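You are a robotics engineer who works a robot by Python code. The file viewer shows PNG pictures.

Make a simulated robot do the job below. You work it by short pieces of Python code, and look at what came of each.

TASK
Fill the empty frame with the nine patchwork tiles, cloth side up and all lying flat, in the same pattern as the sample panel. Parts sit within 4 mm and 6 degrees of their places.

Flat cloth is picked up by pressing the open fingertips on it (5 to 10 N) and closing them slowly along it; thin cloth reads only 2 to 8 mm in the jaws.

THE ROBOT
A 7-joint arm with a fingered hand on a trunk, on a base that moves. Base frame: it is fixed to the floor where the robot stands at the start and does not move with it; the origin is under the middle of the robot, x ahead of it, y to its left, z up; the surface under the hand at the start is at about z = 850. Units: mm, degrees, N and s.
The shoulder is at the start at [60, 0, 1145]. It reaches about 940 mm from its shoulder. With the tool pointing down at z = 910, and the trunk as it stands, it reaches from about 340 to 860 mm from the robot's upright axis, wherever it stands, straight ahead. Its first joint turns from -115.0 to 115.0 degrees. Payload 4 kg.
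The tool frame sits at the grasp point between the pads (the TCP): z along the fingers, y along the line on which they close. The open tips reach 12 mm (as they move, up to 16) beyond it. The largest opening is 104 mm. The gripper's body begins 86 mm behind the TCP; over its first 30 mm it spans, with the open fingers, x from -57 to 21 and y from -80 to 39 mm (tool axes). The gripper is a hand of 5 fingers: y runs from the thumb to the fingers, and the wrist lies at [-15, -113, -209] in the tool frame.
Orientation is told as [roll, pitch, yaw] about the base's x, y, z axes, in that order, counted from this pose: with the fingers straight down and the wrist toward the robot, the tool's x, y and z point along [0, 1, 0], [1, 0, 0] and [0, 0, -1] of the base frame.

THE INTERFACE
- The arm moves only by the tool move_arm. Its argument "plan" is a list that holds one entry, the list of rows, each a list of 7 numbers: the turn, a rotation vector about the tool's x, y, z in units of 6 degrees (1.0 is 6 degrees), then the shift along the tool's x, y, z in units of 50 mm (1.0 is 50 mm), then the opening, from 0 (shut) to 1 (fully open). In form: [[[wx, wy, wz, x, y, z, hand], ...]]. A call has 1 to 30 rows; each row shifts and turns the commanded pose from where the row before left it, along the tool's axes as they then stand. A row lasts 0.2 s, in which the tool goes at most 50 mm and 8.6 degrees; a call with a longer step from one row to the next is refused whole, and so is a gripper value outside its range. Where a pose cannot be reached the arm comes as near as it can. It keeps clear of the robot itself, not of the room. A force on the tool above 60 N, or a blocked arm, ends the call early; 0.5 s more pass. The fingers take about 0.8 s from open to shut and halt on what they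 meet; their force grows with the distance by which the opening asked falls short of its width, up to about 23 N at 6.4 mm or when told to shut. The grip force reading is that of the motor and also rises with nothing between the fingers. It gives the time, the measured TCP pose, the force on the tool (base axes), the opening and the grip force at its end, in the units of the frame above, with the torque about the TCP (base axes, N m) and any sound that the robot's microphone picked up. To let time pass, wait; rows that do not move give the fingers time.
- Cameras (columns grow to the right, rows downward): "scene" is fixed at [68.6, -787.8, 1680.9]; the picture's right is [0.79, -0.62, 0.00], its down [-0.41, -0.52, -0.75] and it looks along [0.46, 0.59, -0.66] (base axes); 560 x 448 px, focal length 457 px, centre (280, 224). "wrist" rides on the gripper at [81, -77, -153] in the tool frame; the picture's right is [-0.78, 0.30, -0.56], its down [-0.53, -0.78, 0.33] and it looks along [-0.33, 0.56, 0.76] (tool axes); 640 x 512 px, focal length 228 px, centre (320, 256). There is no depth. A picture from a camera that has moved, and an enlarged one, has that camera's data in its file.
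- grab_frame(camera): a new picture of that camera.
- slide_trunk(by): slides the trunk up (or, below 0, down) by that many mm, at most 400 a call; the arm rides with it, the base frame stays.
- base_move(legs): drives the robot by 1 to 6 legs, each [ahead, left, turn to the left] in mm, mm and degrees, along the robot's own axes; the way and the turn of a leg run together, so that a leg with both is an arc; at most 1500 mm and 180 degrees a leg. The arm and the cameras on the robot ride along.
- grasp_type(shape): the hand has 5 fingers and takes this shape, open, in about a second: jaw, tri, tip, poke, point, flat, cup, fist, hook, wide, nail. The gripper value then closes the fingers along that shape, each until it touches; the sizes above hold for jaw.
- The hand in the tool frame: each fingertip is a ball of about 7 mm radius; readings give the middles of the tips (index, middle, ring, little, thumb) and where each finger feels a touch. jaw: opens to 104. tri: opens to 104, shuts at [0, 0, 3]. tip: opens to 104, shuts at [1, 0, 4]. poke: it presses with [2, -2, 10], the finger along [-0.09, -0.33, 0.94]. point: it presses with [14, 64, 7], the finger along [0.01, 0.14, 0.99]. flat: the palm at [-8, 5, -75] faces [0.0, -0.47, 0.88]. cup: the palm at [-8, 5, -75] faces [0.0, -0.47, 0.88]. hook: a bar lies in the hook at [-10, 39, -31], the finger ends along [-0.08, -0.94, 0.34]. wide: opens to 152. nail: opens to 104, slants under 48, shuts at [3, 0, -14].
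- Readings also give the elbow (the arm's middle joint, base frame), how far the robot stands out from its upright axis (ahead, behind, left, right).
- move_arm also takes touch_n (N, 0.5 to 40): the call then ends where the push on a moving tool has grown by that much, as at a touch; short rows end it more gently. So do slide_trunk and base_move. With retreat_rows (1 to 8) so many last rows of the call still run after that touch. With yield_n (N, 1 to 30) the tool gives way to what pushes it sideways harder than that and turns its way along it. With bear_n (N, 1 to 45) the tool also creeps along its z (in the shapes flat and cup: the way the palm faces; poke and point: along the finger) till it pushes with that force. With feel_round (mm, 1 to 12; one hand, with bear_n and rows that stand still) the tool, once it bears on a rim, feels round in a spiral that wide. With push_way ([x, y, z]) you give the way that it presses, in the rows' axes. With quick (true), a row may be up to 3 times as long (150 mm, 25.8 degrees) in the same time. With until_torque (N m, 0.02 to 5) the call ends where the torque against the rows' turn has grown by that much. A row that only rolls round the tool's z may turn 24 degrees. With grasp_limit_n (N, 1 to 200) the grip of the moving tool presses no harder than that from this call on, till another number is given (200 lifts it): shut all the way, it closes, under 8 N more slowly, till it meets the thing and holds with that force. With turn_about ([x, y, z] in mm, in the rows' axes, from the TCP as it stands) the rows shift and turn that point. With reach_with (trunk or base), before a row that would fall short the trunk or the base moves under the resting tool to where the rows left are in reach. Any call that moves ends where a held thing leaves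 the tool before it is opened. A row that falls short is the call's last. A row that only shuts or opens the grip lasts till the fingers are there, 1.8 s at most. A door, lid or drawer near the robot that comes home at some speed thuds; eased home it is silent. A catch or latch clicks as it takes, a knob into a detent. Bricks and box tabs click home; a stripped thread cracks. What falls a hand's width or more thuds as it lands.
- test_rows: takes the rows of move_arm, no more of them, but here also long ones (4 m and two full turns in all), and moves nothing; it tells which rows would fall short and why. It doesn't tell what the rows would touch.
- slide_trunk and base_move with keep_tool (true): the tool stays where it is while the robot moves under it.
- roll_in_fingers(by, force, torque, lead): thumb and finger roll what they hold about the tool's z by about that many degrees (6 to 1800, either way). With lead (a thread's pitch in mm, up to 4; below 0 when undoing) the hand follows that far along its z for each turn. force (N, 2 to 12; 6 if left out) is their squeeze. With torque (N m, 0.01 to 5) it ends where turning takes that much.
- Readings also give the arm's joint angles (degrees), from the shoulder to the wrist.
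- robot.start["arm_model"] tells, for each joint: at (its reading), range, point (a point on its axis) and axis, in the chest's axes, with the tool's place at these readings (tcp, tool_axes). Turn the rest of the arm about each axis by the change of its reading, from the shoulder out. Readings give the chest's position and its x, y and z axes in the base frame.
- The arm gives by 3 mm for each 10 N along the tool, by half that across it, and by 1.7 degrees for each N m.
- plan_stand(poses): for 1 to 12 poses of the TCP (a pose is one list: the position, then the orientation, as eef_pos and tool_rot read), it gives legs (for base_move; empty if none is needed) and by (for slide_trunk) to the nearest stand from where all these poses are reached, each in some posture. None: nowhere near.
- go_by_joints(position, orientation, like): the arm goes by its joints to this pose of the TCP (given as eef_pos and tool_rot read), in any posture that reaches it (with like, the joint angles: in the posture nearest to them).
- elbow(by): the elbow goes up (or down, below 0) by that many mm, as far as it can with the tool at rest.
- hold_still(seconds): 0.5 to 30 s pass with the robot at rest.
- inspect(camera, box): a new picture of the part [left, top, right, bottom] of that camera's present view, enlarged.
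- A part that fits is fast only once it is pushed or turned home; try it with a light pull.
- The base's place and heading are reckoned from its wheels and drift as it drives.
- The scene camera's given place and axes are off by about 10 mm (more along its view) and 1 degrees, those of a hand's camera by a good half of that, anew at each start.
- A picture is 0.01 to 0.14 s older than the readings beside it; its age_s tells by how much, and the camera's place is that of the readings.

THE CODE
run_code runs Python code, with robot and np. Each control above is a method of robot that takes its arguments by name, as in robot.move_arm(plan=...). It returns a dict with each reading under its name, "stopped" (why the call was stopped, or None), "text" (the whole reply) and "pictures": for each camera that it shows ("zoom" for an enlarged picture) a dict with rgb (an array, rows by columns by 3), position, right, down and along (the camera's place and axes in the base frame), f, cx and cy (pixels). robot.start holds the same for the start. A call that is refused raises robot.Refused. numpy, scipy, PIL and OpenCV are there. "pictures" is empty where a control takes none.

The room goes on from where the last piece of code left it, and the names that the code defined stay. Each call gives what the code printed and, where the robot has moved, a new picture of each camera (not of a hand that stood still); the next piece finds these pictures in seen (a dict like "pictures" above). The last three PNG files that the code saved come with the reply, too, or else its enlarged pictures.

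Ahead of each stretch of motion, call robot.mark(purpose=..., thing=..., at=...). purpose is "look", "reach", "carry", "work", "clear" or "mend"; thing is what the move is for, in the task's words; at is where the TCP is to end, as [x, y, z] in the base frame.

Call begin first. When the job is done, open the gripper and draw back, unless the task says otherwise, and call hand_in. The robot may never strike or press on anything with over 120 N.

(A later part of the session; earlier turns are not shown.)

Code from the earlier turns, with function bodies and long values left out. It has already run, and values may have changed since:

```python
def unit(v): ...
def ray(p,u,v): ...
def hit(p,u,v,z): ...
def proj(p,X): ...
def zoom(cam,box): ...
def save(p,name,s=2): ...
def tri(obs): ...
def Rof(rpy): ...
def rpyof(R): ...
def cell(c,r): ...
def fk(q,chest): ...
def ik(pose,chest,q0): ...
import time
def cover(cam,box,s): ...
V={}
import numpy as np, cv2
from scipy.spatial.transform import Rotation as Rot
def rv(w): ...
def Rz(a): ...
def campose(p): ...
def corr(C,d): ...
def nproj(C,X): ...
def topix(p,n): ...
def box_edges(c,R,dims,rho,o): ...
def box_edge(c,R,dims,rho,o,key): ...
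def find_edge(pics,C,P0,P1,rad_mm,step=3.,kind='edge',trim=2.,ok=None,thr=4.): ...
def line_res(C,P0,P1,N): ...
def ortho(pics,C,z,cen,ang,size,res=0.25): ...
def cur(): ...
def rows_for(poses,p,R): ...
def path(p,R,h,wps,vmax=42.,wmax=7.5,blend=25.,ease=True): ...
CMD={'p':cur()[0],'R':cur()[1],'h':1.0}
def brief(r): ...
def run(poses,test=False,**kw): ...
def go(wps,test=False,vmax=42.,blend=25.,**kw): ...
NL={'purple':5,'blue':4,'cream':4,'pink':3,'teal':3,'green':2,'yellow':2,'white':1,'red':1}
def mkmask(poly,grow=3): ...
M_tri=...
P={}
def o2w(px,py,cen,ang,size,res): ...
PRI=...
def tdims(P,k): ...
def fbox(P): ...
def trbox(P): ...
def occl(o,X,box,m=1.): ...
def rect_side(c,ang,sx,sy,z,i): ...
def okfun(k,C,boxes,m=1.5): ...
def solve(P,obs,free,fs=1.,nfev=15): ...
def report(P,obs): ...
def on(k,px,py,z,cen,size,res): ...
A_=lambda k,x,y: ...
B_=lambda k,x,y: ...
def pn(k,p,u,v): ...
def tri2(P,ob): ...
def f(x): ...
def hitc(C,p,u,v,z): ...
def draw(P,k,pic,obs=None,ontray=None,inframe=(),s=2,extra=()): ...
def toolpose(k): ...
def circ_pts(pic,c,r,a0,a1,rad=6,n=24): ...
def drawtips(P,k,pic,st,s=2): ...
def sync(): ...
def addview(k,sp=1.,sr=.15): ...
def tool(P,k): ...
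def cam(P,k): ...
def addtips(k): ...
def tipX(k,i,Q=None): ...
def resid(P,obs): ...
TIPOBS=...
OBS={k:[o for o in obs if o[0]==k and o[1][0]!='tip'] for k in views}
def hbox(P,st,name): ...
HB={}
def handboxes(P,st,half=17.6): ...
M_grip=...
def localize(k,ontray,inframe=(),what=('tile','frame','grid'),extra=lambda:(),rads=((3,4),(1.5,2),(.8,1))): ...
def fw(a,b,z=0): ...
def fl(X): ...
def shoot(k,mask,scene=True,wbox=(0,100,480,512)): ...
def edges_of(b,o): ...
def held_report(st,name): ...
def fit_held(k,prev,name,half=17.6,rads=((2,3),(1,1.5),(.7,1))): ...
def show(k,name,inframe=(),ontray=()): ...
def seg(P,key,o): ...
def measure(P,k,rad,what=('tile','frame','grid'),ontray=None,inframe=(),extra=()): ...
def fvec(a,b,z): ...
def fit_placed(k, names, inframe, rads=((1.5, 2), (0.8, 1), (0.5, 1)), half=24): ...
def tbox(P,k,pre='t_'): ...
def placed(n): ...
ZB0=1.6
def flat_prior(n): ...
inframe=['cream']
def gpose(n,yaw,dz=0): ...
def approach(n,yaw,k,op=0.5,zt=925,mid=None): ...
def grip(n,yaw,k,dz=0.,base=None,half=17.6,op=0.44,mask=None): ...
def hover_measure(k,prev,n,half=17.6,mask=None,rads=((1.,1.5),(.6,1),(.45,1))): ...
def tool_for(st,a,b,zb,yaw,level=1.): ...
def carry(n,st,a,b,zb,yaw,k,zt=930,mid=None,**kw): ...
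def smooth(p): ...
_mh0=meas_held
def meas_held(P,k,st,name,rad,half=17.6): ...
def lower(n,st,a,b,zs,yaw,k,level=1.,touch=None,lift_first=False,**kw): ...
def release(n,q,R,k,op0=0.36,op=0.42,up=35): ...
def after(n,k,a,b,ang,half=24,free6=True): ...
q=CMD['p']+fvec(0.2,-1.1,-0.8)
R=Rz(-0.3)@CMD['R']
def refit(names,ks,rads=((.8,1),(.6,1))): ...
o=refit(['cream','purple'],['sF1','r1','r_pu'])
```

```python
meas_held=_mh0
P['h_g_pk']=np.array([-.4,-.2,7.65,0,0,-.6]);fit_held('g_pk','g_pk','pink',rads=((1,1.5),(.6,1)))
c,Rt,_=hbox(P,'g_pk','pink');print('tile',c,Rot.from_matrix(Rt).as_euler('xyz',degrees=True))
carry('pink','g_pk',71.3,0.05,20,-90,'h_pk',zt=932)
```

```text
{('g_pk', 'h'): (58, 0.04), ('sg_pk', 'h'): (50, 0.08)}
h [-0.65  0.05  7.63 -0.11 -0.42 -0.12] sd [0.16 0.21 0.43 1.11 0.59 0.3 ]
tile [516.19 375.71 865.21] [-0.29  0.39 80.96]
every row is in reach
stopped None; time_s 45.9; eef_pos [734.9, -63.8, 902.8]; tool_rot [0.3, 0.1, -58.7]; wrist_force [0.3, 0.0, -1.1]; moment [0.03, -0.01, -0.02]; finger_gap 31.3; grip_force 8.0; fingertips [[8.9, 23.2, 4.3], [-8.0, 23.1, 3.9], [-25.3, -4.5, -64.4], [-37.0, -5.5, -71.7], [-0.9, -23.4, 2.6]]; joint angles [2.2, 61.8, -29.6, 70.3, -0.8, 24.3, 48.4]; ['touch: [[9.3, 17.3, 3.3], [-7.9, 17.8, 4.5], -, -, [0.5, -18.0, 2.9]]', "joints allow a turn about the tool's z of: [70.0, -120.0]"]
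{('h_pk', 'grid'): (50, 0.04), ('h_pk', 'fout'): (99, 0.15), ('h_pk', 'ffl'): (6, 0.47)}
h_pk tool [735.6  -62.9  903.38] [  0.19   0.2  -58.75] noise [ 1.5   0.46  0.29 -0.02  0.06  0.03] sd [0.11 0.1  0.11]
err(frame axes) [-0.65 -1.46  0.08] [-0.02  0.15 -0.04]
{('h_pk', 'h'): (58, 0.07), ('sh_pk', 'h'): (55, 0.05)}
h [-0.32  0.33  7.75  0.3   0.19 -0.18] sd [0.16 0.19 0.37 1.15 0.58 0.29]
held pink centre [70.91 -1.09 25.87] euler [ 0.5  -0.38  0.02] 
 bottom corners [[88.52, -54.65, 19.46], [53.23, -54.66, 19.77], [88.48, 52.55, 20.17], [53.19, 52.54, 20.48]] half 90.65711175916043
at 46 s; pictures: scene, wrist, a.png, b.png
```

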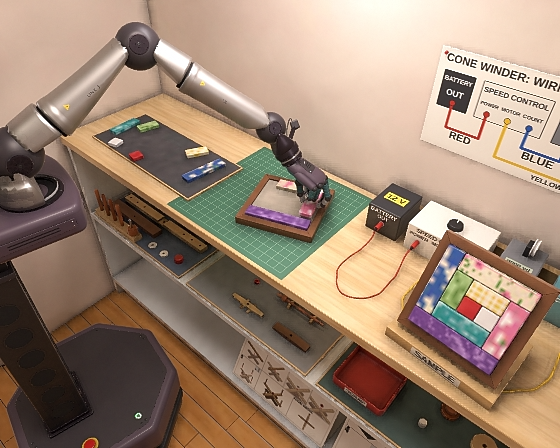

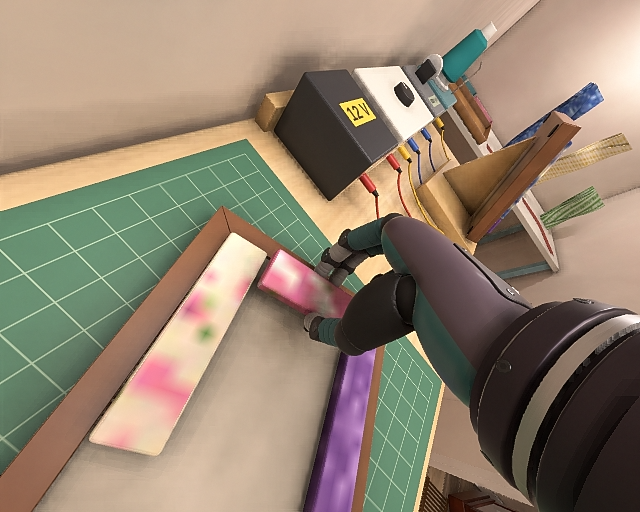

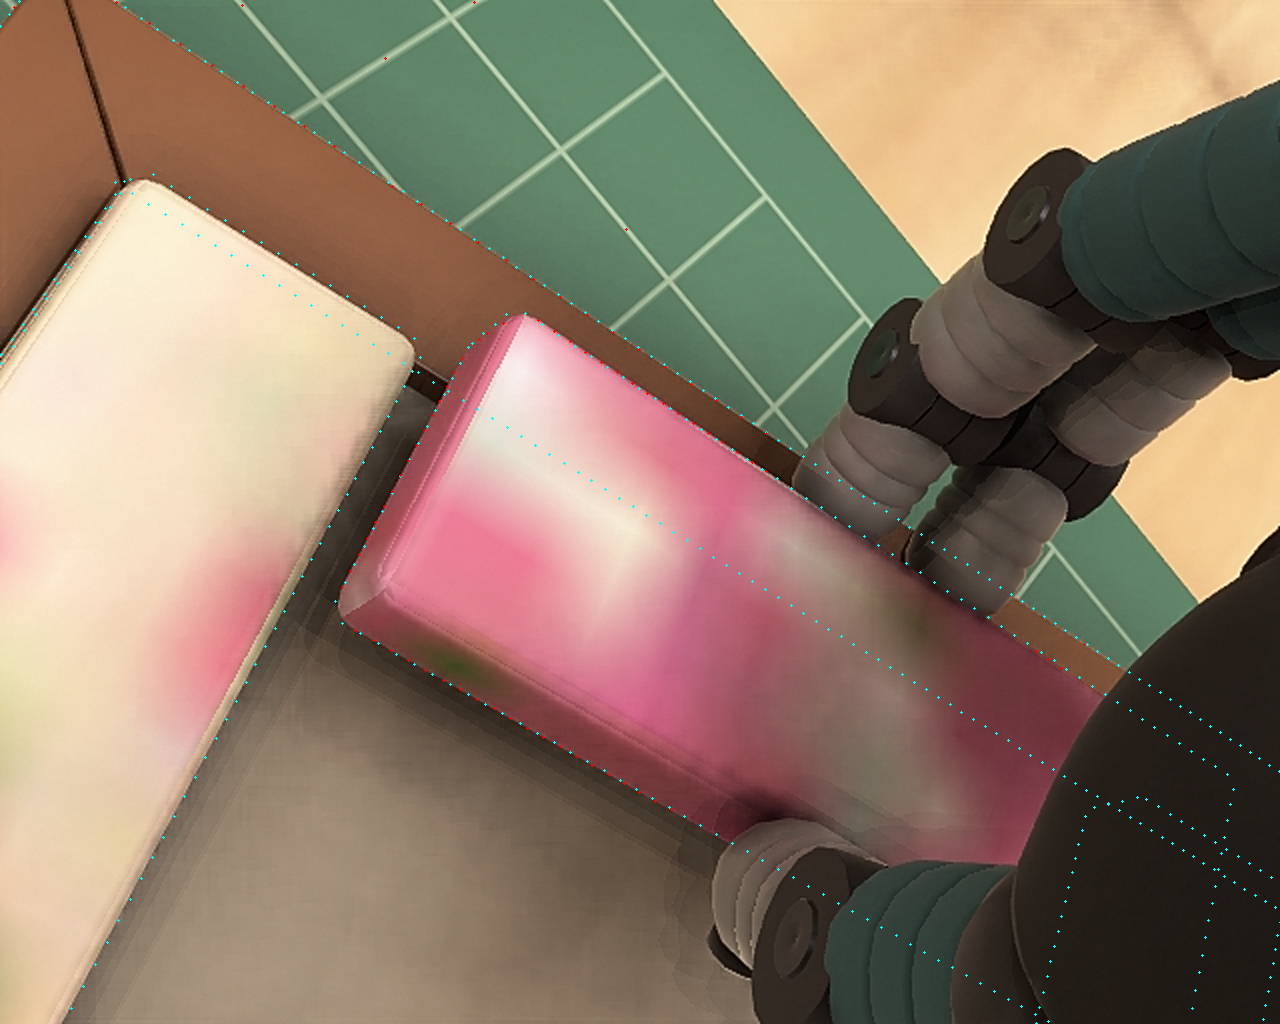

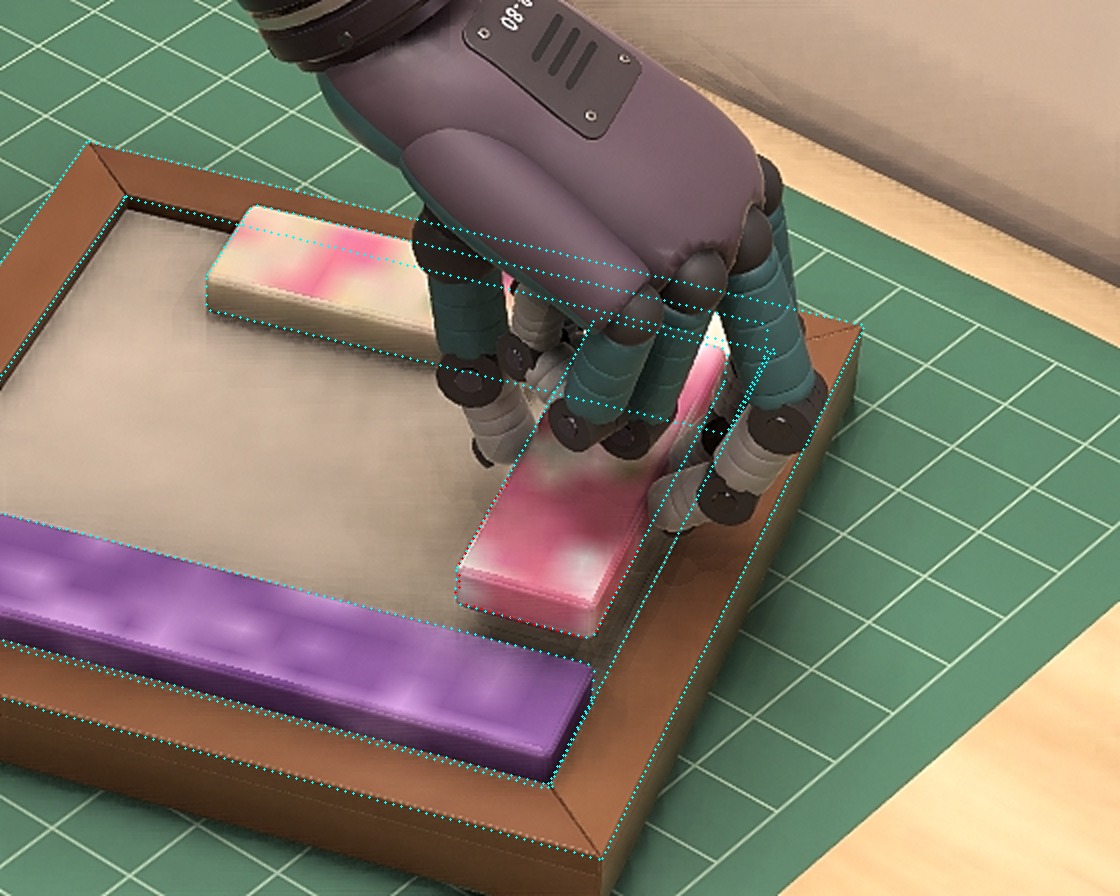

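```python
def rails_():
    f=P['frame']
    return [(fw(a*(f[3]+f[4])/4,b*(f[3]+f[4])/4,f[5]-3),Rz(f[2]),np.array([(f[4]-f[3])/2 if b else f[4],(f[4]-f[3])/2 if a else f[4],6])) for a,b in((1,0),(-1,0),(0,1),(0,-1))]
def meas_placed(kk,names,present,rad,extra=()):
    C=cam(P,kk);o=[]
    for n in names:
        b=tbox(P,n,'f_');oc=rails_()+[tbox(P,m,'f_') for m in present if m!=n]+list(extra)
        for e in box_edges(*b,P['tile'][3],C[0]):
            N=find_edge(V[kk],C,*seg(P,('f_',n,e),C[0]),rad,ok=okfun(kk,C,oc,0.),step=3,trim=1.5)
            if len(N)>=2:o.append((kk,('f_',n,e),N))
    return o
def table(obs):
    for o,e in zip(obs,resid(P,obs)):
        if o[1][0]!='grid' and len(e)>5: print(o[0],o[1],len(e),np.median(e).round(2),e.std().round(2))
fv=['p1','r1','h_pu','r_pu','h_pk']
po=meas_placed('sF1',inframe,inframe,.8)+meas_placed('r1',['cream'],['cream'],.8)+meas_placed('r_pu',inframe,inframe,.8)+meas_placed('h_pk',inframe,inframe,.9,[hbox(P,'h_pk','pink')])
obs=sum([OBS[k] for k in ['s0','w0','w1','w2','g1','g2','a_pu','a_pk']+fv],[])+TIPOBS+po
Pold={k:v.copy() for k,v in P.items()}
free=['mount','scam','drift','tile','ztray','zmat','grid','frame','rf','rtip','tp_w2','tp_g1','f_cream','f_purple']+['t_'+n for n in NL]+['n_'+k for k in ['w0','w1','w2','g1','g2','a_pu','a_pk']+fv]
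t=time.time();SD=solve(P,obs,free,1.,6);report(P,obs);print(time.time()-t)
for k in free[:14]: print(k,P[k],P[k]-Pold[k])
table([o for o in obs if o[0] in fv+['sF1'] or (o[0]=='s0' and o[1][0][0]=='f')])
for n in inframe: print(n,placed(n))
```

```text
{('s0', 't_'): (713, 0.08), ('s0', 'grid'): (179, 0.05), ('s0', 'fout'): (106, 0.09), ('s0', 'ffl'): (90, 0.03), ('s0', 'fin'): (90, 0.05), ('w0', 't_'): (319, 0.06), ('w0', 'grid'): (132, 0.06), ('w0', 'fout'): (28, 0.07), ('w0', 'ffl'): (27, 0.08), ('w0', 'fin'): (45, 0.06), ('w1', 't_'): (595, 0.05), ('w1', 'grid'): (102, 0.05), ('w1', 'fout'): (80, 0.04), ('w1', 'ffl'): (67, 0.06), ('w1', 'fin'): (19, 0.04), ('w2', 't_'): (583, 0.04), ('w2', 'grid'): (25, 0.09), ('g1', 't_'): (476, 0.04), ('g2', 't_'): (409, 0.04), ('a_pu', 't_'): (371, 0.05), ('a_pk', 't_'): (155, 0.03), ('a_pk', 'grid'): (50, 0.03), ('p1', 'grid'): (75, 0.05), ('p1', 'fout'): (96, 0.15), ('p1', 'ffl'): (69, 0.02), ('r1', 'grid'): (83, 0.06), ('r1', 'fout'): (107, 0.17), ('r1', 'ffl'): (80, 0.01), ('h_pu', 'grid'): (152, 0.05), ('h_pu', 'fout'): (97, 0.09), ('h_pu', 'ffl'): (8, 0.06), ('h_pu', 'fin'): (18, 0.35), ('r_pu', 'grid'): (161, 0.06), ('r_pu', 'fout'): (96, 0.1), ('r_pu', 'ffl'): (42, 0.04), ('h_pk', 'grid'): (50, 0.04), ('h_pk', 'fout'): (99, 0.11), ('h_pk', 'ffl'): (6, 0.47), ('w2', 'tip'): (72, 0.07), ('s0', 'tip'): (144, 0.13), ('g1', 'tip'): (72, 0.06), ('sF1', 'f_'): (169, 0.05), ('r1', 'f_'): (71, 0.07), ('r_pu', 'f_'): (101, 0.05), ('h_pk', 'f_'): (182, 0.09)}
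92.64748907089233
mount [-4.25  0.15 -8.73  0.07  0.31 -0.18] [-0.12 -0.01  0.01 -0.03  0.01  0.03]
scam [-7.89 -0.62 -2.21  0.12  0.04 -0.98] [-1.16  0.1  -0.02 -0.    0.03  0.03]
drift [-1.61 -1.15 -0.1 ] [-0.31 -0.01  0.  ]
tile [35.94  0.6  11.83  1.76] [-0.01 -0.07  0.04  0.12]
ztray [859.49] [0.18]
zmat [850.1] [0.16]
grid [684.35  50.92  11.5   24.11  25.31] [-0.65 -0.04 -0.04 -0.01 -0.  ]
frame [698.78  -2.27  31.37 181.27 219.78 874.79 869.91] [-0.7  -0.04 -0.04 -0.04 -0.12  0.15  0.14]
rf [0.71] [-0.]
rtip [6.97 7.25 8.09] [ 0.08  0.08 -0.01]
tp_w2 [  8.83  36.01   3.66  -8.7   36.56   4.31   0.48 -37.04   3.27] [ 0.05 -0.06 -0.07 -0.01 -0.01  0.04  0.1  -0.08  0.  ]
tp_g1 [  8.63  32.48   4.49  -8.54  32.06   4.16   0.63 -31.75   2.45] [ 0.04  0.    0.03  0.01 -0.04 -0.01  0.09 -0.04  0.  ]
f_cream [769.61  20.17 121.77   1.53   0.03  -0.06] [-0.68  0.12 -0.04 -0.15 -0.01 -0.03]
f_purple [637.27 -40.55 121.54   1.51  -0.03  -0.01] [-0.53 -0.33 -0.02  0.04 -0.03 -0.02]
s0 ('fout', 0) 53 0.04 0.23
s0 ('ffl', 0) 45 0.03 0.01
s0 ('fin', 1) 45 -0.1 0.06
s0 ('fin', 2) 45 -0.04 0.02
s0 ('fout', 3) 53 0.09 0.17
s0 ('ffl', 3) 45 -0.02 0.02
p1 ('fout', 0) 29 0.04 0.14
p1 ('ffl', 0) 8 -0.03 0.01
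p1 ('fout', 1) 28 0.05 0.09
p1 ('ffl', 1) 28 -0.01 0.01
p1 ('fout', 3) 39 -0.21 0.19
p1 ('ffl', 3) 33 0.01 0.04
r1 ('fout', 0) 41 0.07 0.17
r1 ('ffl', 0) 8 0.01 0.01
r1 ('fout', 1) 25 0.12 0.16
r1 ('ffl', 1) 28 -0.01 0.01
r1 ('fout', 3) 41 -0.23 0.19
r1 ('ffl', 3) 44 -0.0 0.03
h_pu ('fout', 0) 38 -0.02 0.24
h_pu ('ffl', 0) 8 0.06 0.01
h_pu ('fin', 2) 18 0.34 0.31
h_pu ('fout', 3) 54 0.09 0.26
r_pu ('fout', 0) 37 -0.01 0.22
r_pu ('ffl', 0) 8 0.05 0.01
r_pu ('fout', 3) 54 0.05 0.26
r_pu ('ffl', 3) 34 -0.04 0.03
h_pk ('fout', 0) 45 -0.47 0.16
h_pk ('ffl', 0) 6 0.23 0.47
h_pk ('fout', 1) 25 -0.03 0.08
h_pk ('fout', 2) 29 -0.01 0.1
sF1 ('f_', 'cream', (0, -1, 1)) 46 -0.03 0.04
sF1 ('f_', 'cream', (0, 1, -1)) 19 -0.27 0.68
sF1 ('f_', 'cream', (1, -1, -1)) 10 0.95 0.04
sF1 ('f_', 'cream', (1, 1, 1)) 10 -0.03 0.11
sF1 ('f_', 'purple', (0, -1, 1)) 58 -0.01 0.14
sF1 ('f_', 'purple', (1, -1, -1)) 10 0.07 0.06
sF1 ('f_', 'purple', (1, 1, 1)) 10 0.03 0.2
r1 ('f_', 'cream', (0, -1, 1)) 36 0.07 0.08
r1 ('f_', 'cream', (0, 1, -1)) 23 0.03 0.14
r1 ('f_', 'cream', (1, 1, -1)) 10 0.31 0.27
r_pu ('f_', 'cream', (0, -1, 1)) 28 0.04 0.02
r_pu ('f_', 'cream', (0, 1, -1)) 9 -0.05 0.04
r_pu ('f_', 'cream', (1, 1, -1)) 9 0.9 0.5
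r_pu ('f_', 'purple', (0, -1, 1)) 42 -0.02 0.21
r_pu ('f_', 'purple', (1, 1, 1)) 9 0.04 0.55
h_pk ('f_', 'cream', (0, -1, 1)) 43 -0.0 0.16
h_pk ('f_', 'cream', (0, 1, 1)) 46 -0.04 0.03
h_pk ('f_', 'cream', (1, -1, 1)) 10 -0.14 0.01
h_pk ('f_', 'cream', (1, 1, 1)) 10 -0.05 0.11
h_pk ('f_', 'purple', (0, -1, -1)) 36 0.13 0.19
h_pk ('f_', 'purple', (0, 1, 1)) 37 -0.12 0.02
cream centre [17.71 72.15] ang 0.40 a[-54.00 89.40] b[53.99 90.32] corners [[89.2, 90.3, 1.5], [89.4, 55.0, 1.5], [-54.0, 89.3, 1.6], [-53.8, 54.0, 1.6]]
purple centre [  0.67 -72.45] ang 0.17 a[-88.94 90.27] b[-90.38 -54.51] corners [[90.2, -54.5, 1.5], [90.3, -89.8, 1.5], [-88.9, -55.0, 1.5], [-88.8, -90.4, 1.5]]
at 46 s; pictures: none, as the robot has not moved
```

```python
def localizeF(k,extra=lambda:(),names=None,rads=((3,4),(1.5,2),(.7,1))):
    for rad,fs in rads:
        C=cam(P,k);f=P['frame'];ol=Rz(f[2]).T@(C[0]-[f[0],f[1],0]);sd=[ol[0],-ol[1],-ol[0],ol[1]]
        o=measure(P,k,rad,('frame','grid'),[],inframe,extra())
        o=[x for x in o if not(x[1][0]=='fout' and sd[x[1][1]]>f[4]/2-40) and not(x[1][0]=='ffl' and len(x[2])<7)]
        if rad<2: o+=meas_placed(k,inframe if names is None else names,inframe,min(rad,1.),extra())
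        SD=solve(P,o,['n_'+k],fs)
    OBS[k]=o;report(P,o);p,R=tool(P,k);print(k,'tool',p,rpyof(R),'noise',P['n_'+k],'sd',SD['n_'+k][:3])
    return p,R
def hover_measure(k,prev,n,half=17.6,mask=None,rads=((1.,1.5),(.6,1),(.45,1))):
    shoot(k,M_grip if mask is None else mask,wbox=(0,60,480,512));HB[k]=HB[prev];P['h_'+k]=P['h_'+prev].copy()
    p,R=localizeF(k,extra=lambda:[hbox(P,k,n)]);print('err(frame axes)',fl(p)-fl(CMD['p']),rpyof(R)-rpyof(CMD['R']))
    fit_held(k,prev,n,half,rads=rads);held_report(k,n);show(k,n,inframe)
    CMD['p'],CMD['R']=tool(P,k)
def after(n,k,a,b,ang,half=24):
    P['f_'+n]=np.array([*fw(a,b)[:2],P['frame'][2]+ang,ZB0,0,0]);old=[m for m in inframe if m!=n]
    if n not in inframe: inframe.append(n)
    p,R=localizeF(k,names=old);print('err',fl(p)-fl(CMD['p']))
    CMD['p'],CMD['R']=p,R
    PRI['f_'+n]=(np.array([0,0,0,ZB0,0,0.]),np.array([1e5,1e5,1e5,3,3,3]));fit_placed(k,[n],inframe,half=half)
    flat_prior(n);fit_placed(k,[n],inframe,rads=((.6,1),),half=half)
    show(k,None,inframe)
k='h_pk'
localizeF(k,extra=lambda:[hbox(P,k,'pink')],rads=((.7,1),))
fit_held(k,'g_pk','pink',rads=((1.,1.5),(.6,1),(.45,1)));held_report(k,'pink');show(k,'pink',inframe)
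CMD['p'],CMD['R']=tool(P,k)
```

```text
{('h_pk', 'grid'): (50, 0.03), ('h_pk', 'fout'): (55, 0.05), ('h_pk', 'f_'): (183, 0.09)}
h_pk tool [734.86 -63.17 903.55] [  0.21   0.22 -58.73] noise [0.75 0.18 0.46 0.   0.06 0.04] sd [0.08 0.09 0.09]
{('h_pk', 'h'): (57, 0.06), ('sh_pk', 'h'): (54, 0.08)}
h [-0.26  0.18  7.69  0.25  0.2  -0.16] sd [0.17 0.19 0.37 1.15 0.59 0.3 ]
held pink centre [70.93 -1.14 25.95] euler [ 0.47 -0.4   0.06] 
 bottom corners [[88.6, -54.69, 19.51], [53.27, -54.72, 19.8], [88.5, 52.53, 20.26], [53.16, 52.49, 20.55]] half 90.6346161658465
at 46 s; pictures: a.png, b.png
```

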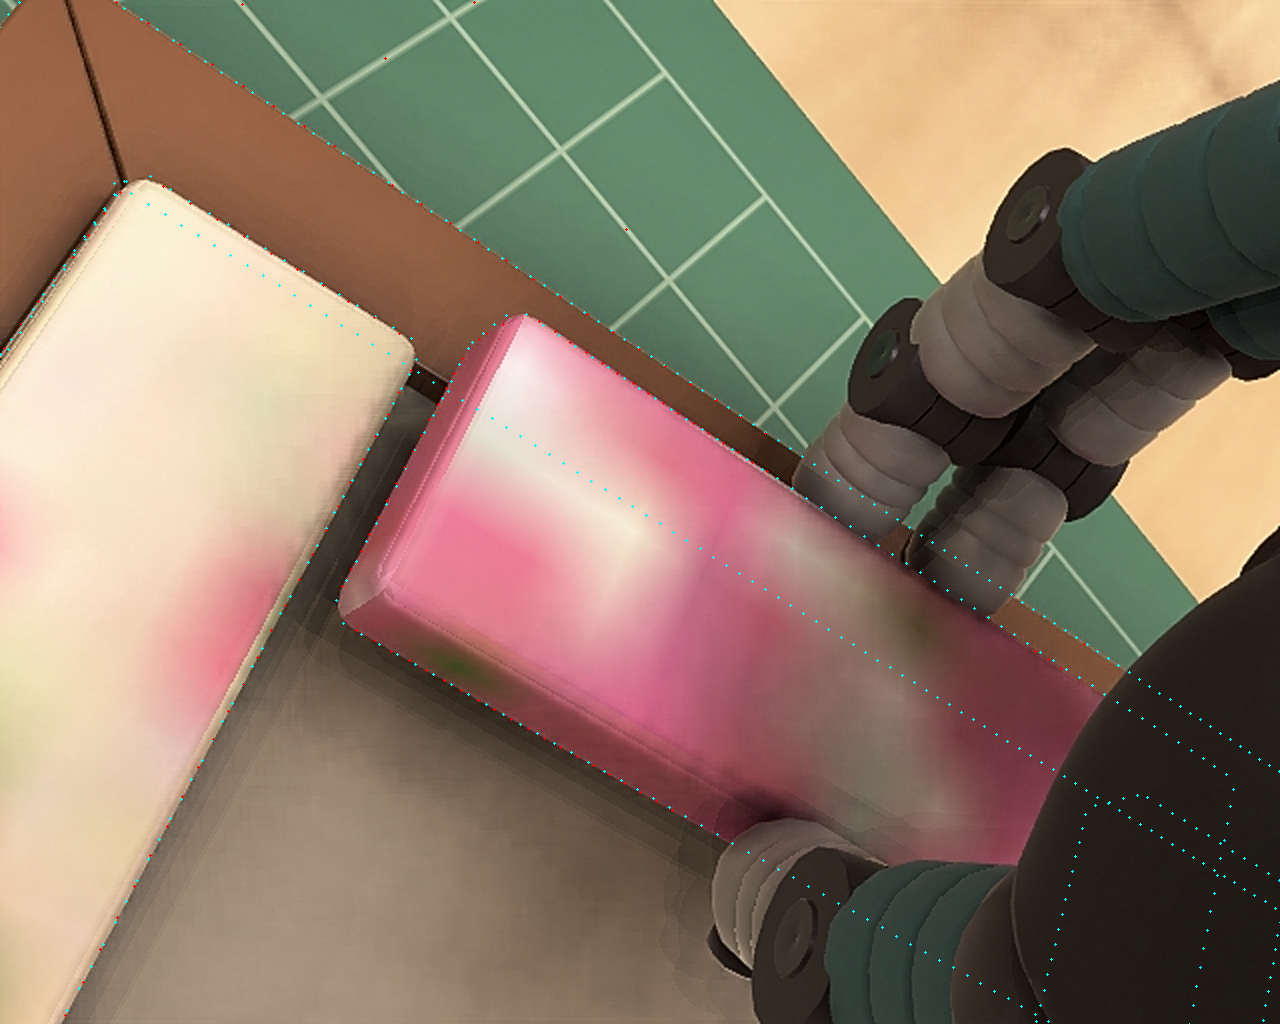

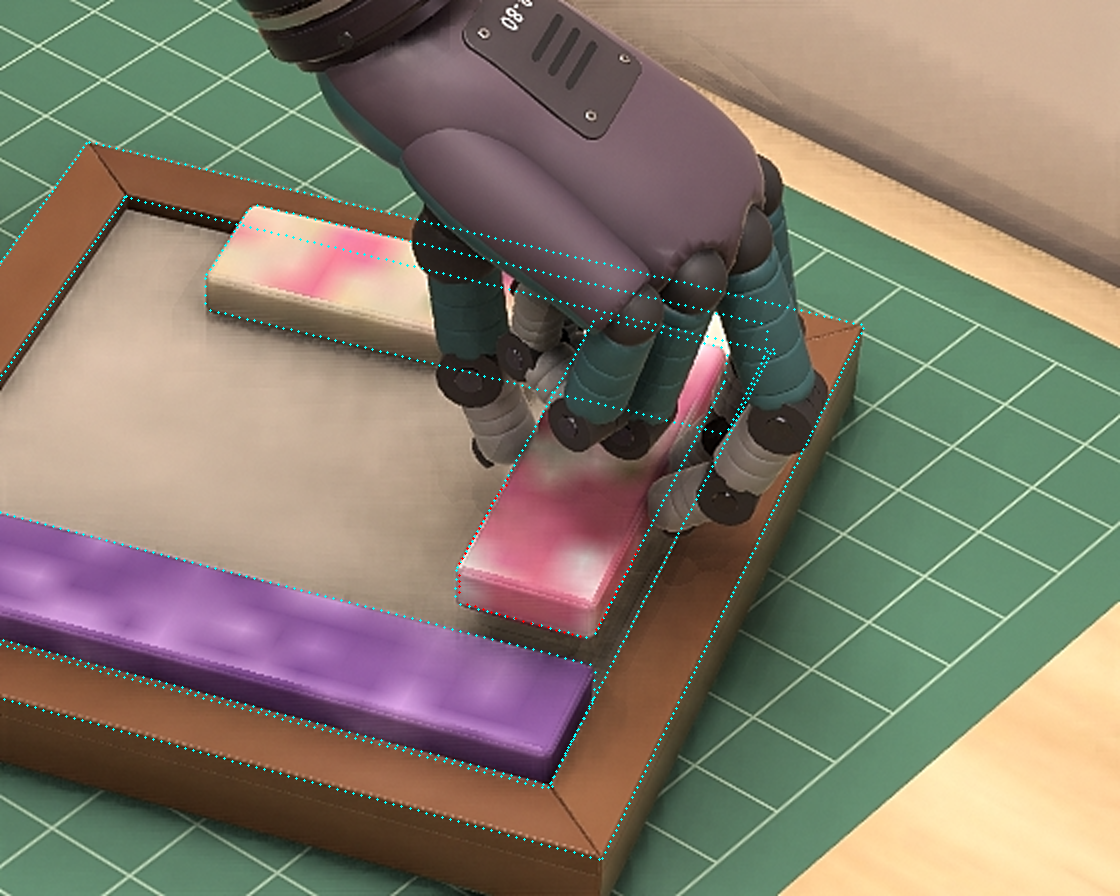

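```python
lower('pink','h_pk',71.3,0.15,(18,16.2,14.5,12,9,6.5,5,4.0),-90,'i_pk',level=.7,touch=2.5)
```

```text
stopped stopped in row 8: the force on the tool changed by as much as was asked; the commanded pose now lies on the row's line, as far along as the tool got; time_s 48.0; eef_pos [735.2, -61.6, 890.5]; tool_rot [0.0, 0.0, -58.6]; wrist_force [-0.9, -1.2, 0.8]; moment [0.05, -0.01, -0.02]; finger_gap 31.2; grip_force 8.3; fingertips [[7.5, 23.0, 4.3], [-8.9, 23.1, 3.0], [-24.6, -4.7, -65.4], [-37.0, -5.5, -71.7], [0.9, -23.2, 3.3]]; joint angles [1.8, 63.5, -30.0, 69.6, -0.8, 23.8, 49.3]; ['touch: [[8.6, 17.4, 3.8], [-9.1, 16.8, 3.1], -, -, [0.8, -18.2, 3.3]]', "joints allow a turn about the tool's z of: [70.0, -120.0]", "stopped in row 8: the force on the tool changed by as much as was asked; the commanded pose now lies on the row's line, as far along as the tool got"]
{('i_pk', 'grid'): (49, 0.04), ('i_pk', 'fout'): (52, 0.05), ('i_pk', 'f_'): (157, 0.19)}
i_pk tool [735.93 -61.92 890.92] [ -0.19   0.07 -58.73] noise [-0.45  1.57 -0.56  0.15 -0.04 -0.03] sd [0.09 0.08 0.09]
err(frame axes) [-0.83  0.23  3.4 ] [-0.06  0.24  0.06]
{('i_pk', 'h'): (29, 0.06), ('si_pk', 'h'): (32, 0.17)}
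h [ 0.05 -0.07  8.27  0.18  0.34  0.08] sd [0.19 0.26 0.52 1.75 1.2  0.32]
held pink centre [70.19  0.69 12.74] euler [ 0.25 -0.14 -0.18] 
 bottom corners [[87.66, -52.96, 6.61], [52.32, -52.85, 6.76], [88.0, 54.26, 6.88], [52.66, 54.37, 7.03]] half 90.6346161658465
at 48 s; pictures: scene, wrist, a.png, b.png
```

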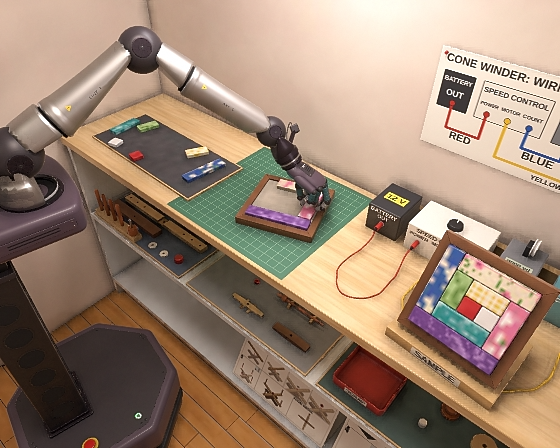

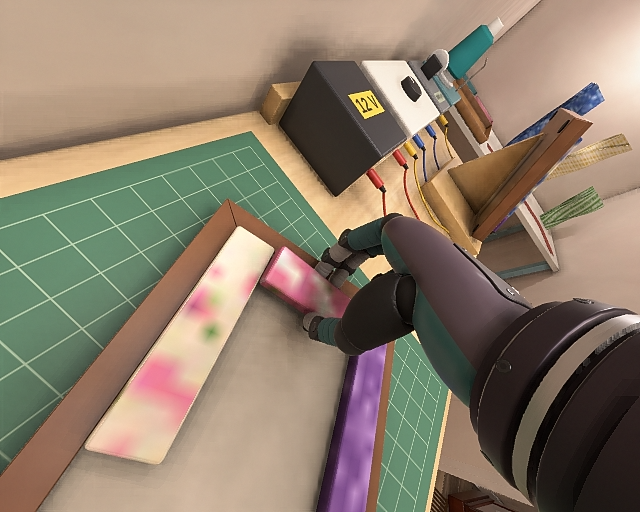

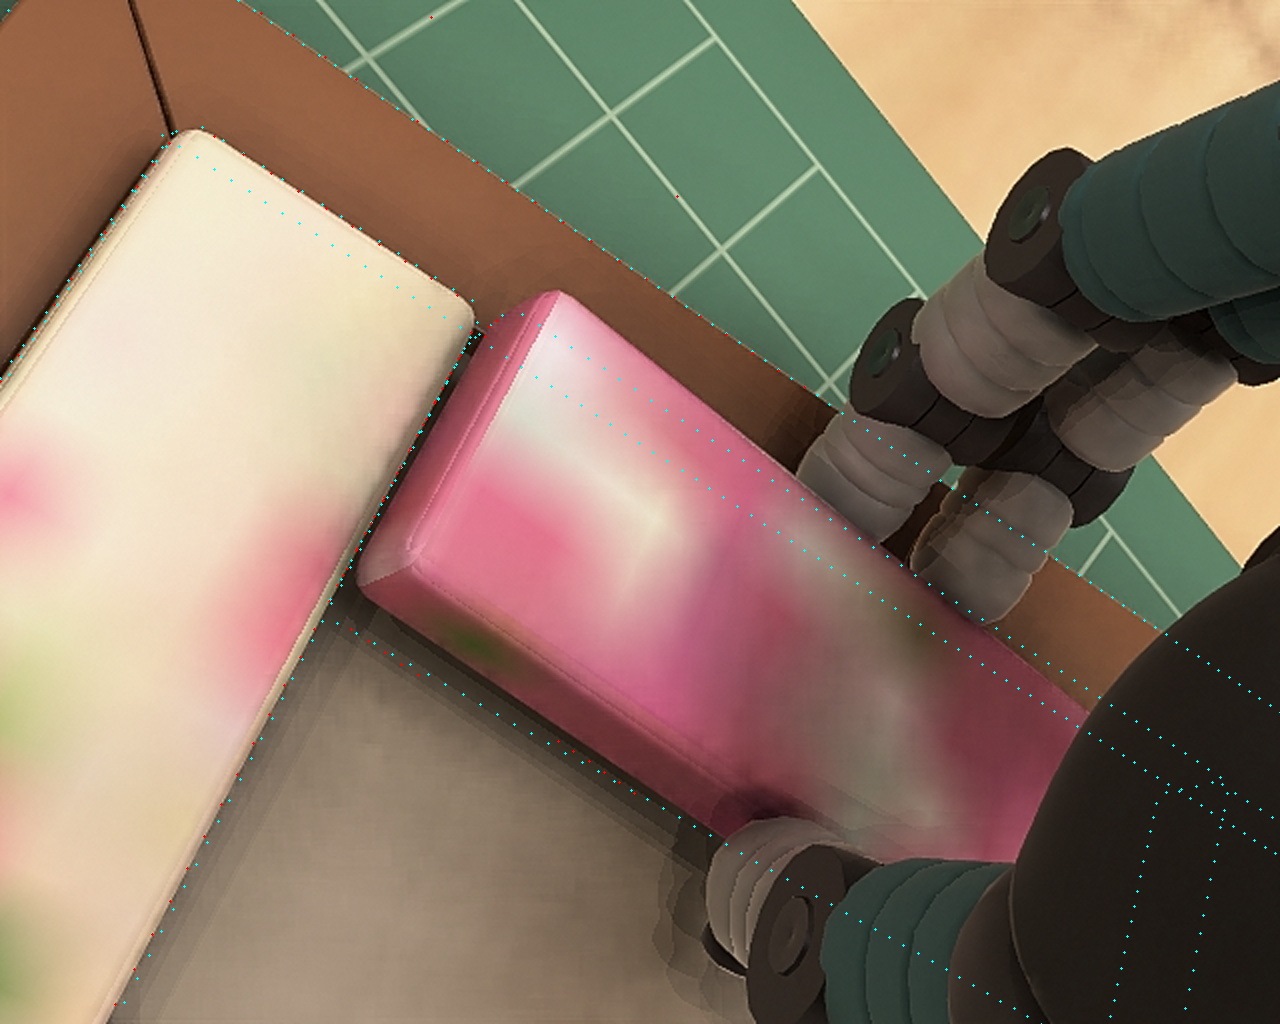

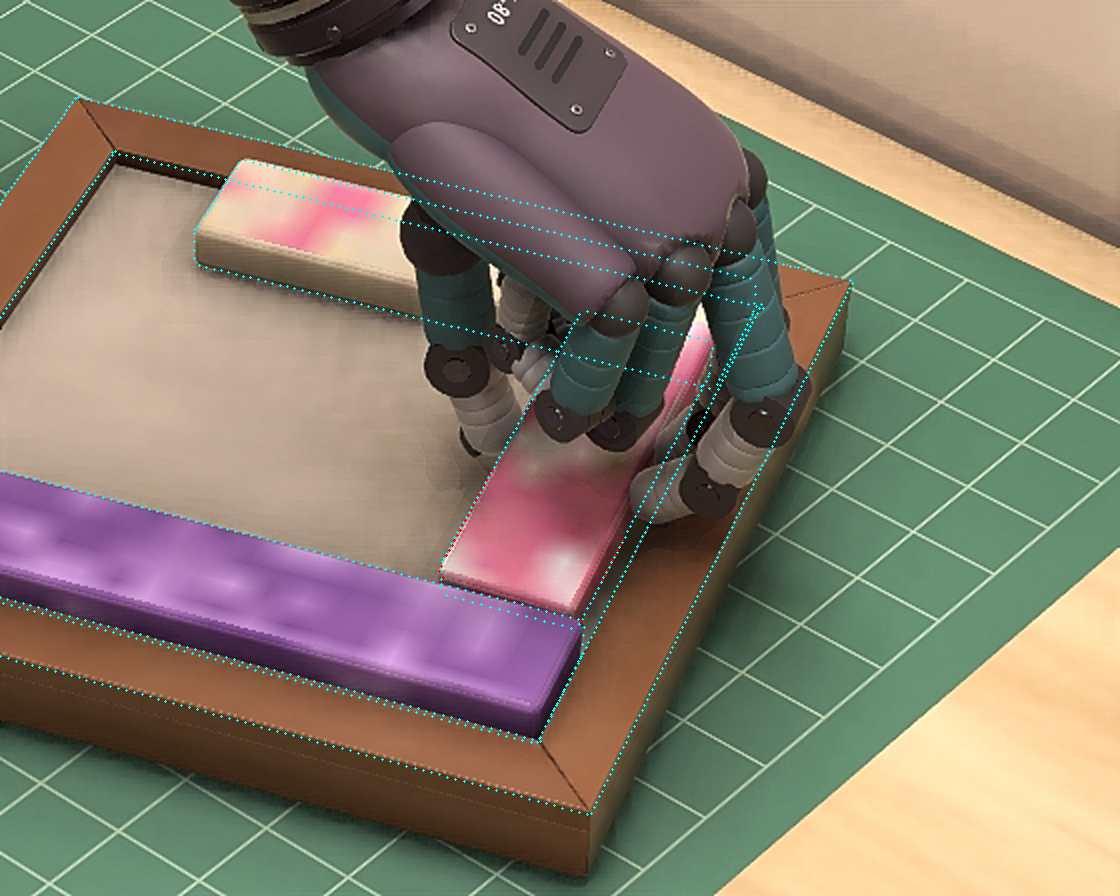

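```python
k='i_pk'
o=meas_placed(k,inframe,inframe,1.2,[hbox(P,k,'pink')]);
P['h_'+k]=np.array([-.3,.1,7.5,0,7,0]);PRI['h_'+k]=(P['h_'+k].copy(),np.array([2,1,2,3,6,3.]))
def meas_held2(kk,st,name,rad,half=17.6):
    C=cam(P,kk);b=hbox(P,st,name);obs=[]
    oc=rails_()+[tbox(P,m,'f_') for m in inframe]+(handboxes(P,st,half) if kk[0]=='s' else [])
    for e in box_edges(*b,P['tile'][3],C[0]):
        key=('h',st,name,e)
        N=find_edge(V[kk],C,*seg(P,key,C[0]),rad,ok=okfun(kk,C,oc,0),step=2.,trim=1.5)
        if len(N)>=2: obs.append((kk,key,N))
    return obs
for rad,fs in ((3,4),(1.5,2),(.7,1)):
    o=meas_held2(k,k,'pink',rad)+meas_held2('s'+k,k,'pink',rad);SD=solve(P,o,['h_'+k],fs)
OBS['h'+k]=o;report(P,o);print(P['h_'+k],SD['h_'+k]);held_report(k,'pink')
for rad in (1.,.6):
    po=meas_placed(k,['cream'],inframe,rad,[hbox(P,k,'pink')])+meas_placed('s'+k,['cream'],inframe,rad,handboxes(P,k)+[hbox(P,k,'pink')])
    solve(P,[x for x in OBS[k] if x[1][:2]!=('f_','cream')]+po,['f_cream','n_'+k])
print(placed('cream'));held_report(k,'pink')
show(k,'pink',inframe)
```

```text
{('i_pk', 'h'): (49, 0.03), ('si_pk', 'h'): (25, 0.04)}
[ 0.18 -0.09  7.6   0.42  6.42  1.48] [0.19 0.22 0.55 1.59 0.86 0.57]
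held pink centre [70.17  0.82 13.41] euler [ 0.57 -6.22 -1.61] 
 bottom corners [[86.29, -52.29, 1.55], [50.97, -51.33, 1.89], [89.29, 54.25, 13.17], [53.96, 55.21, 13.52]] half 90.6346161658465
centre [17.46 72.82] ang -0.02 a[-54.13 89.04] b[55.12 90.51] corners [[89.0, 90.5, 1.5], [89.0, 55.1, 1.5], [-54.1, 90.5, 1.5], [-54.1, 55.2, 1.5]]
held pink centre [70.1   0.93 13.43] euler [ 0.56 -6.19 -1.61] 
 bottom corners [[86.23, -52.19, 1.59], [50.9, -51.23, 1.93], [89.22, 54.36, 13.16], [53.9, 55.32, 13.5]] half 90.6346161658465
at 48 s; pictures: a.png, b.png
```

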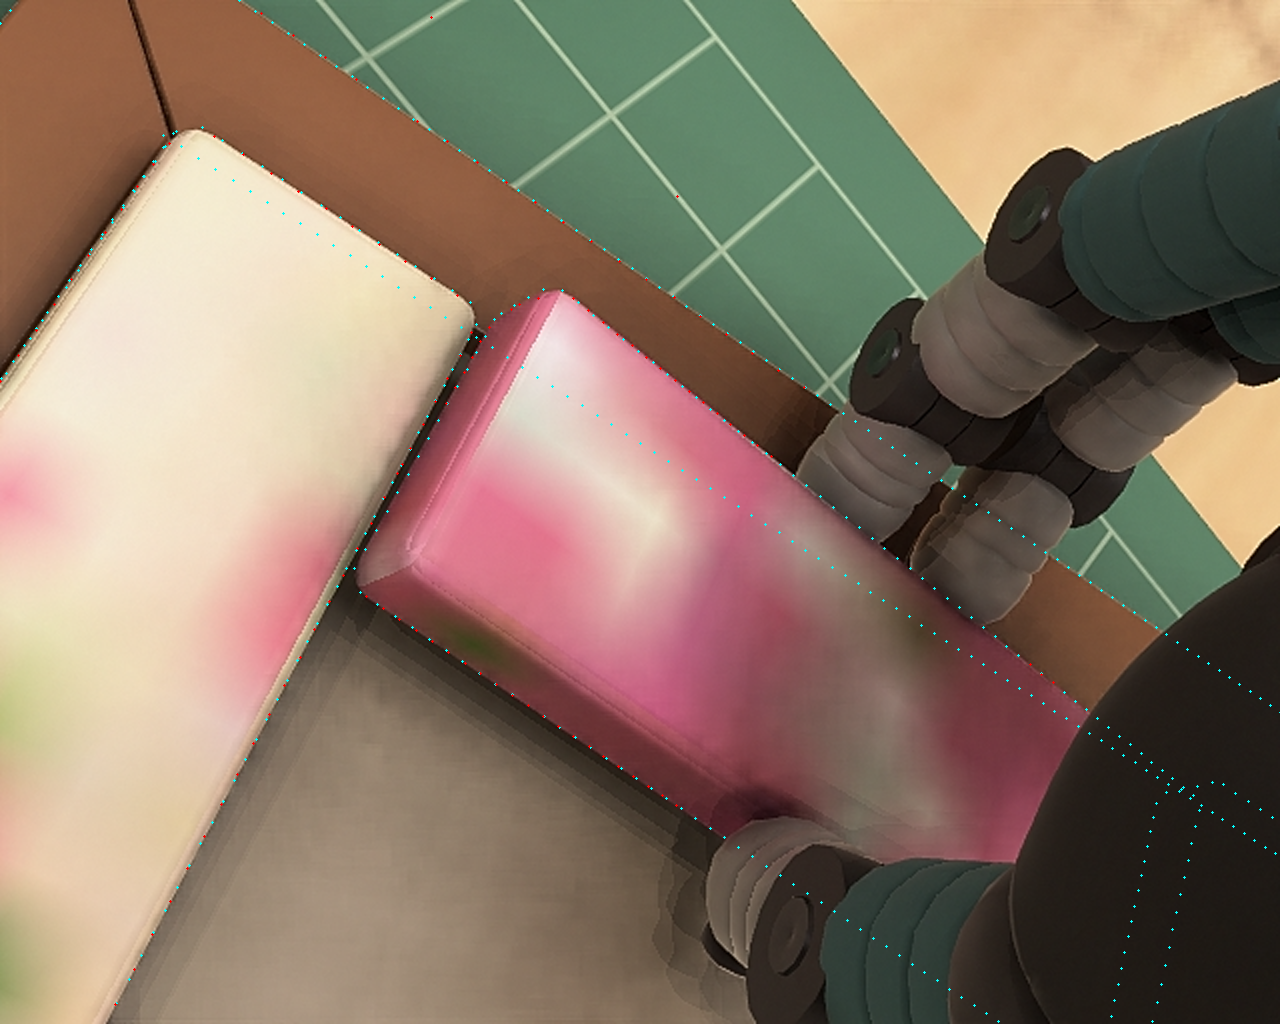

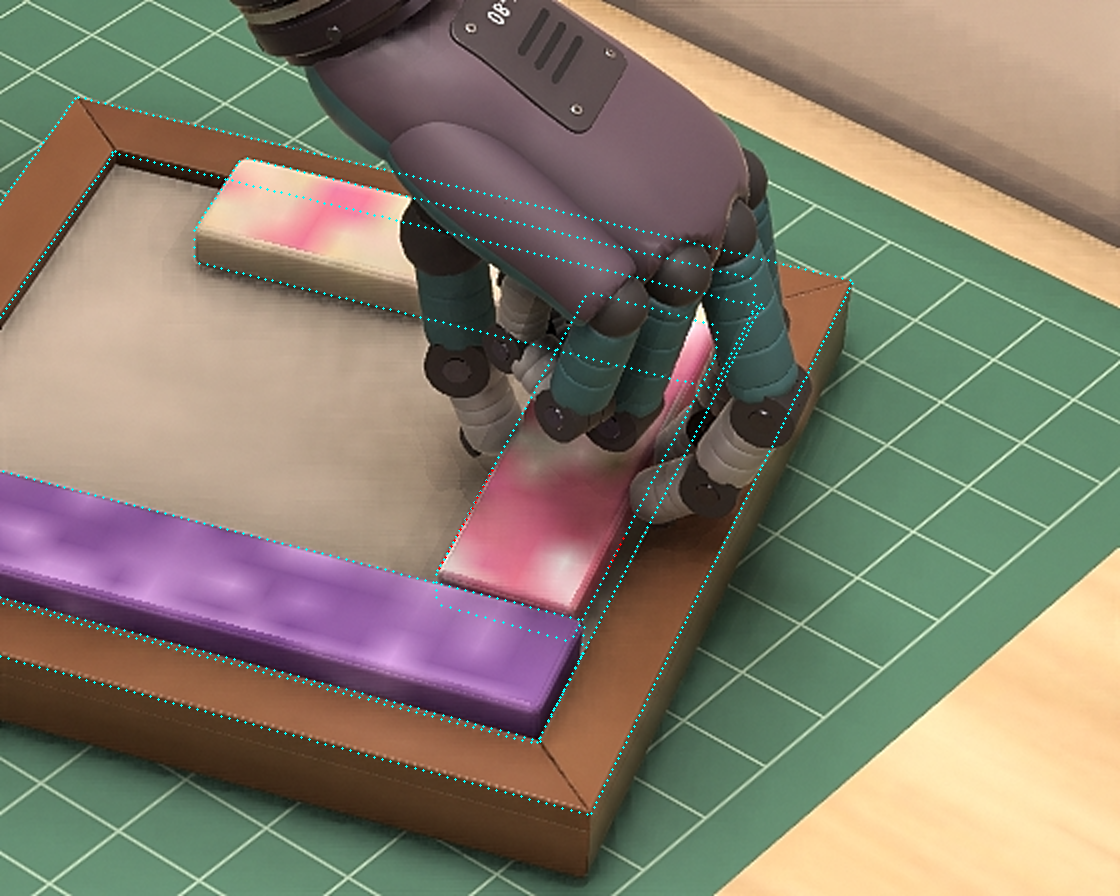

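```python
p,R=tool(P,'i_pk');CMD['p'],CMD['R']=p,R
R2=Rz(1.1)@R
poses=[(p+fvec(0.3,-1.0,0.3),R2,0),(p+fvec(0.6,-1.0,0),R2,0),(p+fvec(0.8,-0.9,-1.2),R2,0),(p+fvec(0.9,-0.8,-2.4),R2,0),(p+fvec(1.0,-0.7,-3.4),R2,0)]
robot.mark(purpose='mend',thing='pink tile',at=poses[-1][0].tolist())
run(poses,touch_n=5)
def fit_held(k,prev,name,half=17.6,rads=((2,3),(1,1.5),(.7,1)),init=None,sig=(1,1,1,2,2,2.)):
    HB[k]=HB[prev];P['h_'+k]=P['h_'+prev].copy() if init is None else np.array(init,float);PRI['h_'+k]=(P['h_'+k].copy(),np.array(sig))
    for rad,fs in rads:
        o=meas_held2(k,k,name,rad,half)+(meas_held2('s'+k,k,name,rad,half) if 's'+k in V else []);SD=solve(P,o,['h_'+k],fs)
    report(P,o);print('h',P['h_'+k],'sd',SD['h_'+k]);OBS['h'+k]=o;return o
P['h_i_pk']=np.array([0,0,7.6,.4,2.8,1.])
hover_measure('j_pk','i_pk','pink',rads=((2.5,3),(1.2,1.5),(.6,1)))
```

```text
stopped None; time_s 49.6; eef_pos [736.9, -63.3, 887.2]; tool_rot [-0.2, 0.1, -57.9]; wrist_force [0.5, -0.3, -1.0]; moment [0.0, -0.06, -0.02]; finger_gap 30.9; grip_force 7.9; fingertips [[7.5, 23.0, 4.3], [-8.9, 23.1, 3.0], [-24.6, -4.7, -65.4], [-37.0, -5.5, -71.7], [0.1, -24.3, 3.2]]; joint angles [2.5, 63.8, -29.3, 69.4, -0.9, 23.1, 48.3]; ['touch: [[9.0, 17.6, 5.0], [-9.4, 17.4, 4.5], -, -, [-0.1, -17.9, 2.9]]', "joints allow a turn about the tool's z of: [70.0, -120.0]"]
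{('j_pk', 'grid'): (48, 0.03), ('j_pk', 'fout'): (52, 0.07), ('j_pk', 'f_'): (182, 0.03)}
j_pk tool [736.99 -63.54 887.15] [ -0.26   0.1  -57.74] noise [ 0.22  0.94 -0.08  0.    0.01  0.04] sd [0.07 0.07 0.08]
err(frame axes) [ 1.    0.65 -0.39] [-0.03  0.04 -0.11]
{('j_pk', 'h'): (40, 0.04), ('sj_pk', 'h'): (35, 0.08)}
h [ 0.04 -0.16  7.55  1.01  1.13  0.72] sd [0.28 0.21 0.51 1.42 0.77 0.42]
held pink centre [72.03  0.73  9.69] euler [ 1.12 -0.86  0.15] 
 bottom corners [[89.72, -52.73, 2.62], [54.39, -52.84, 3.31], [89.43, 54.47, 4.23], [54.1, 54.37, 4.92]] half 90.6346161658465
at 50 s; pictures: scene, wrist, a.png, b.png
```

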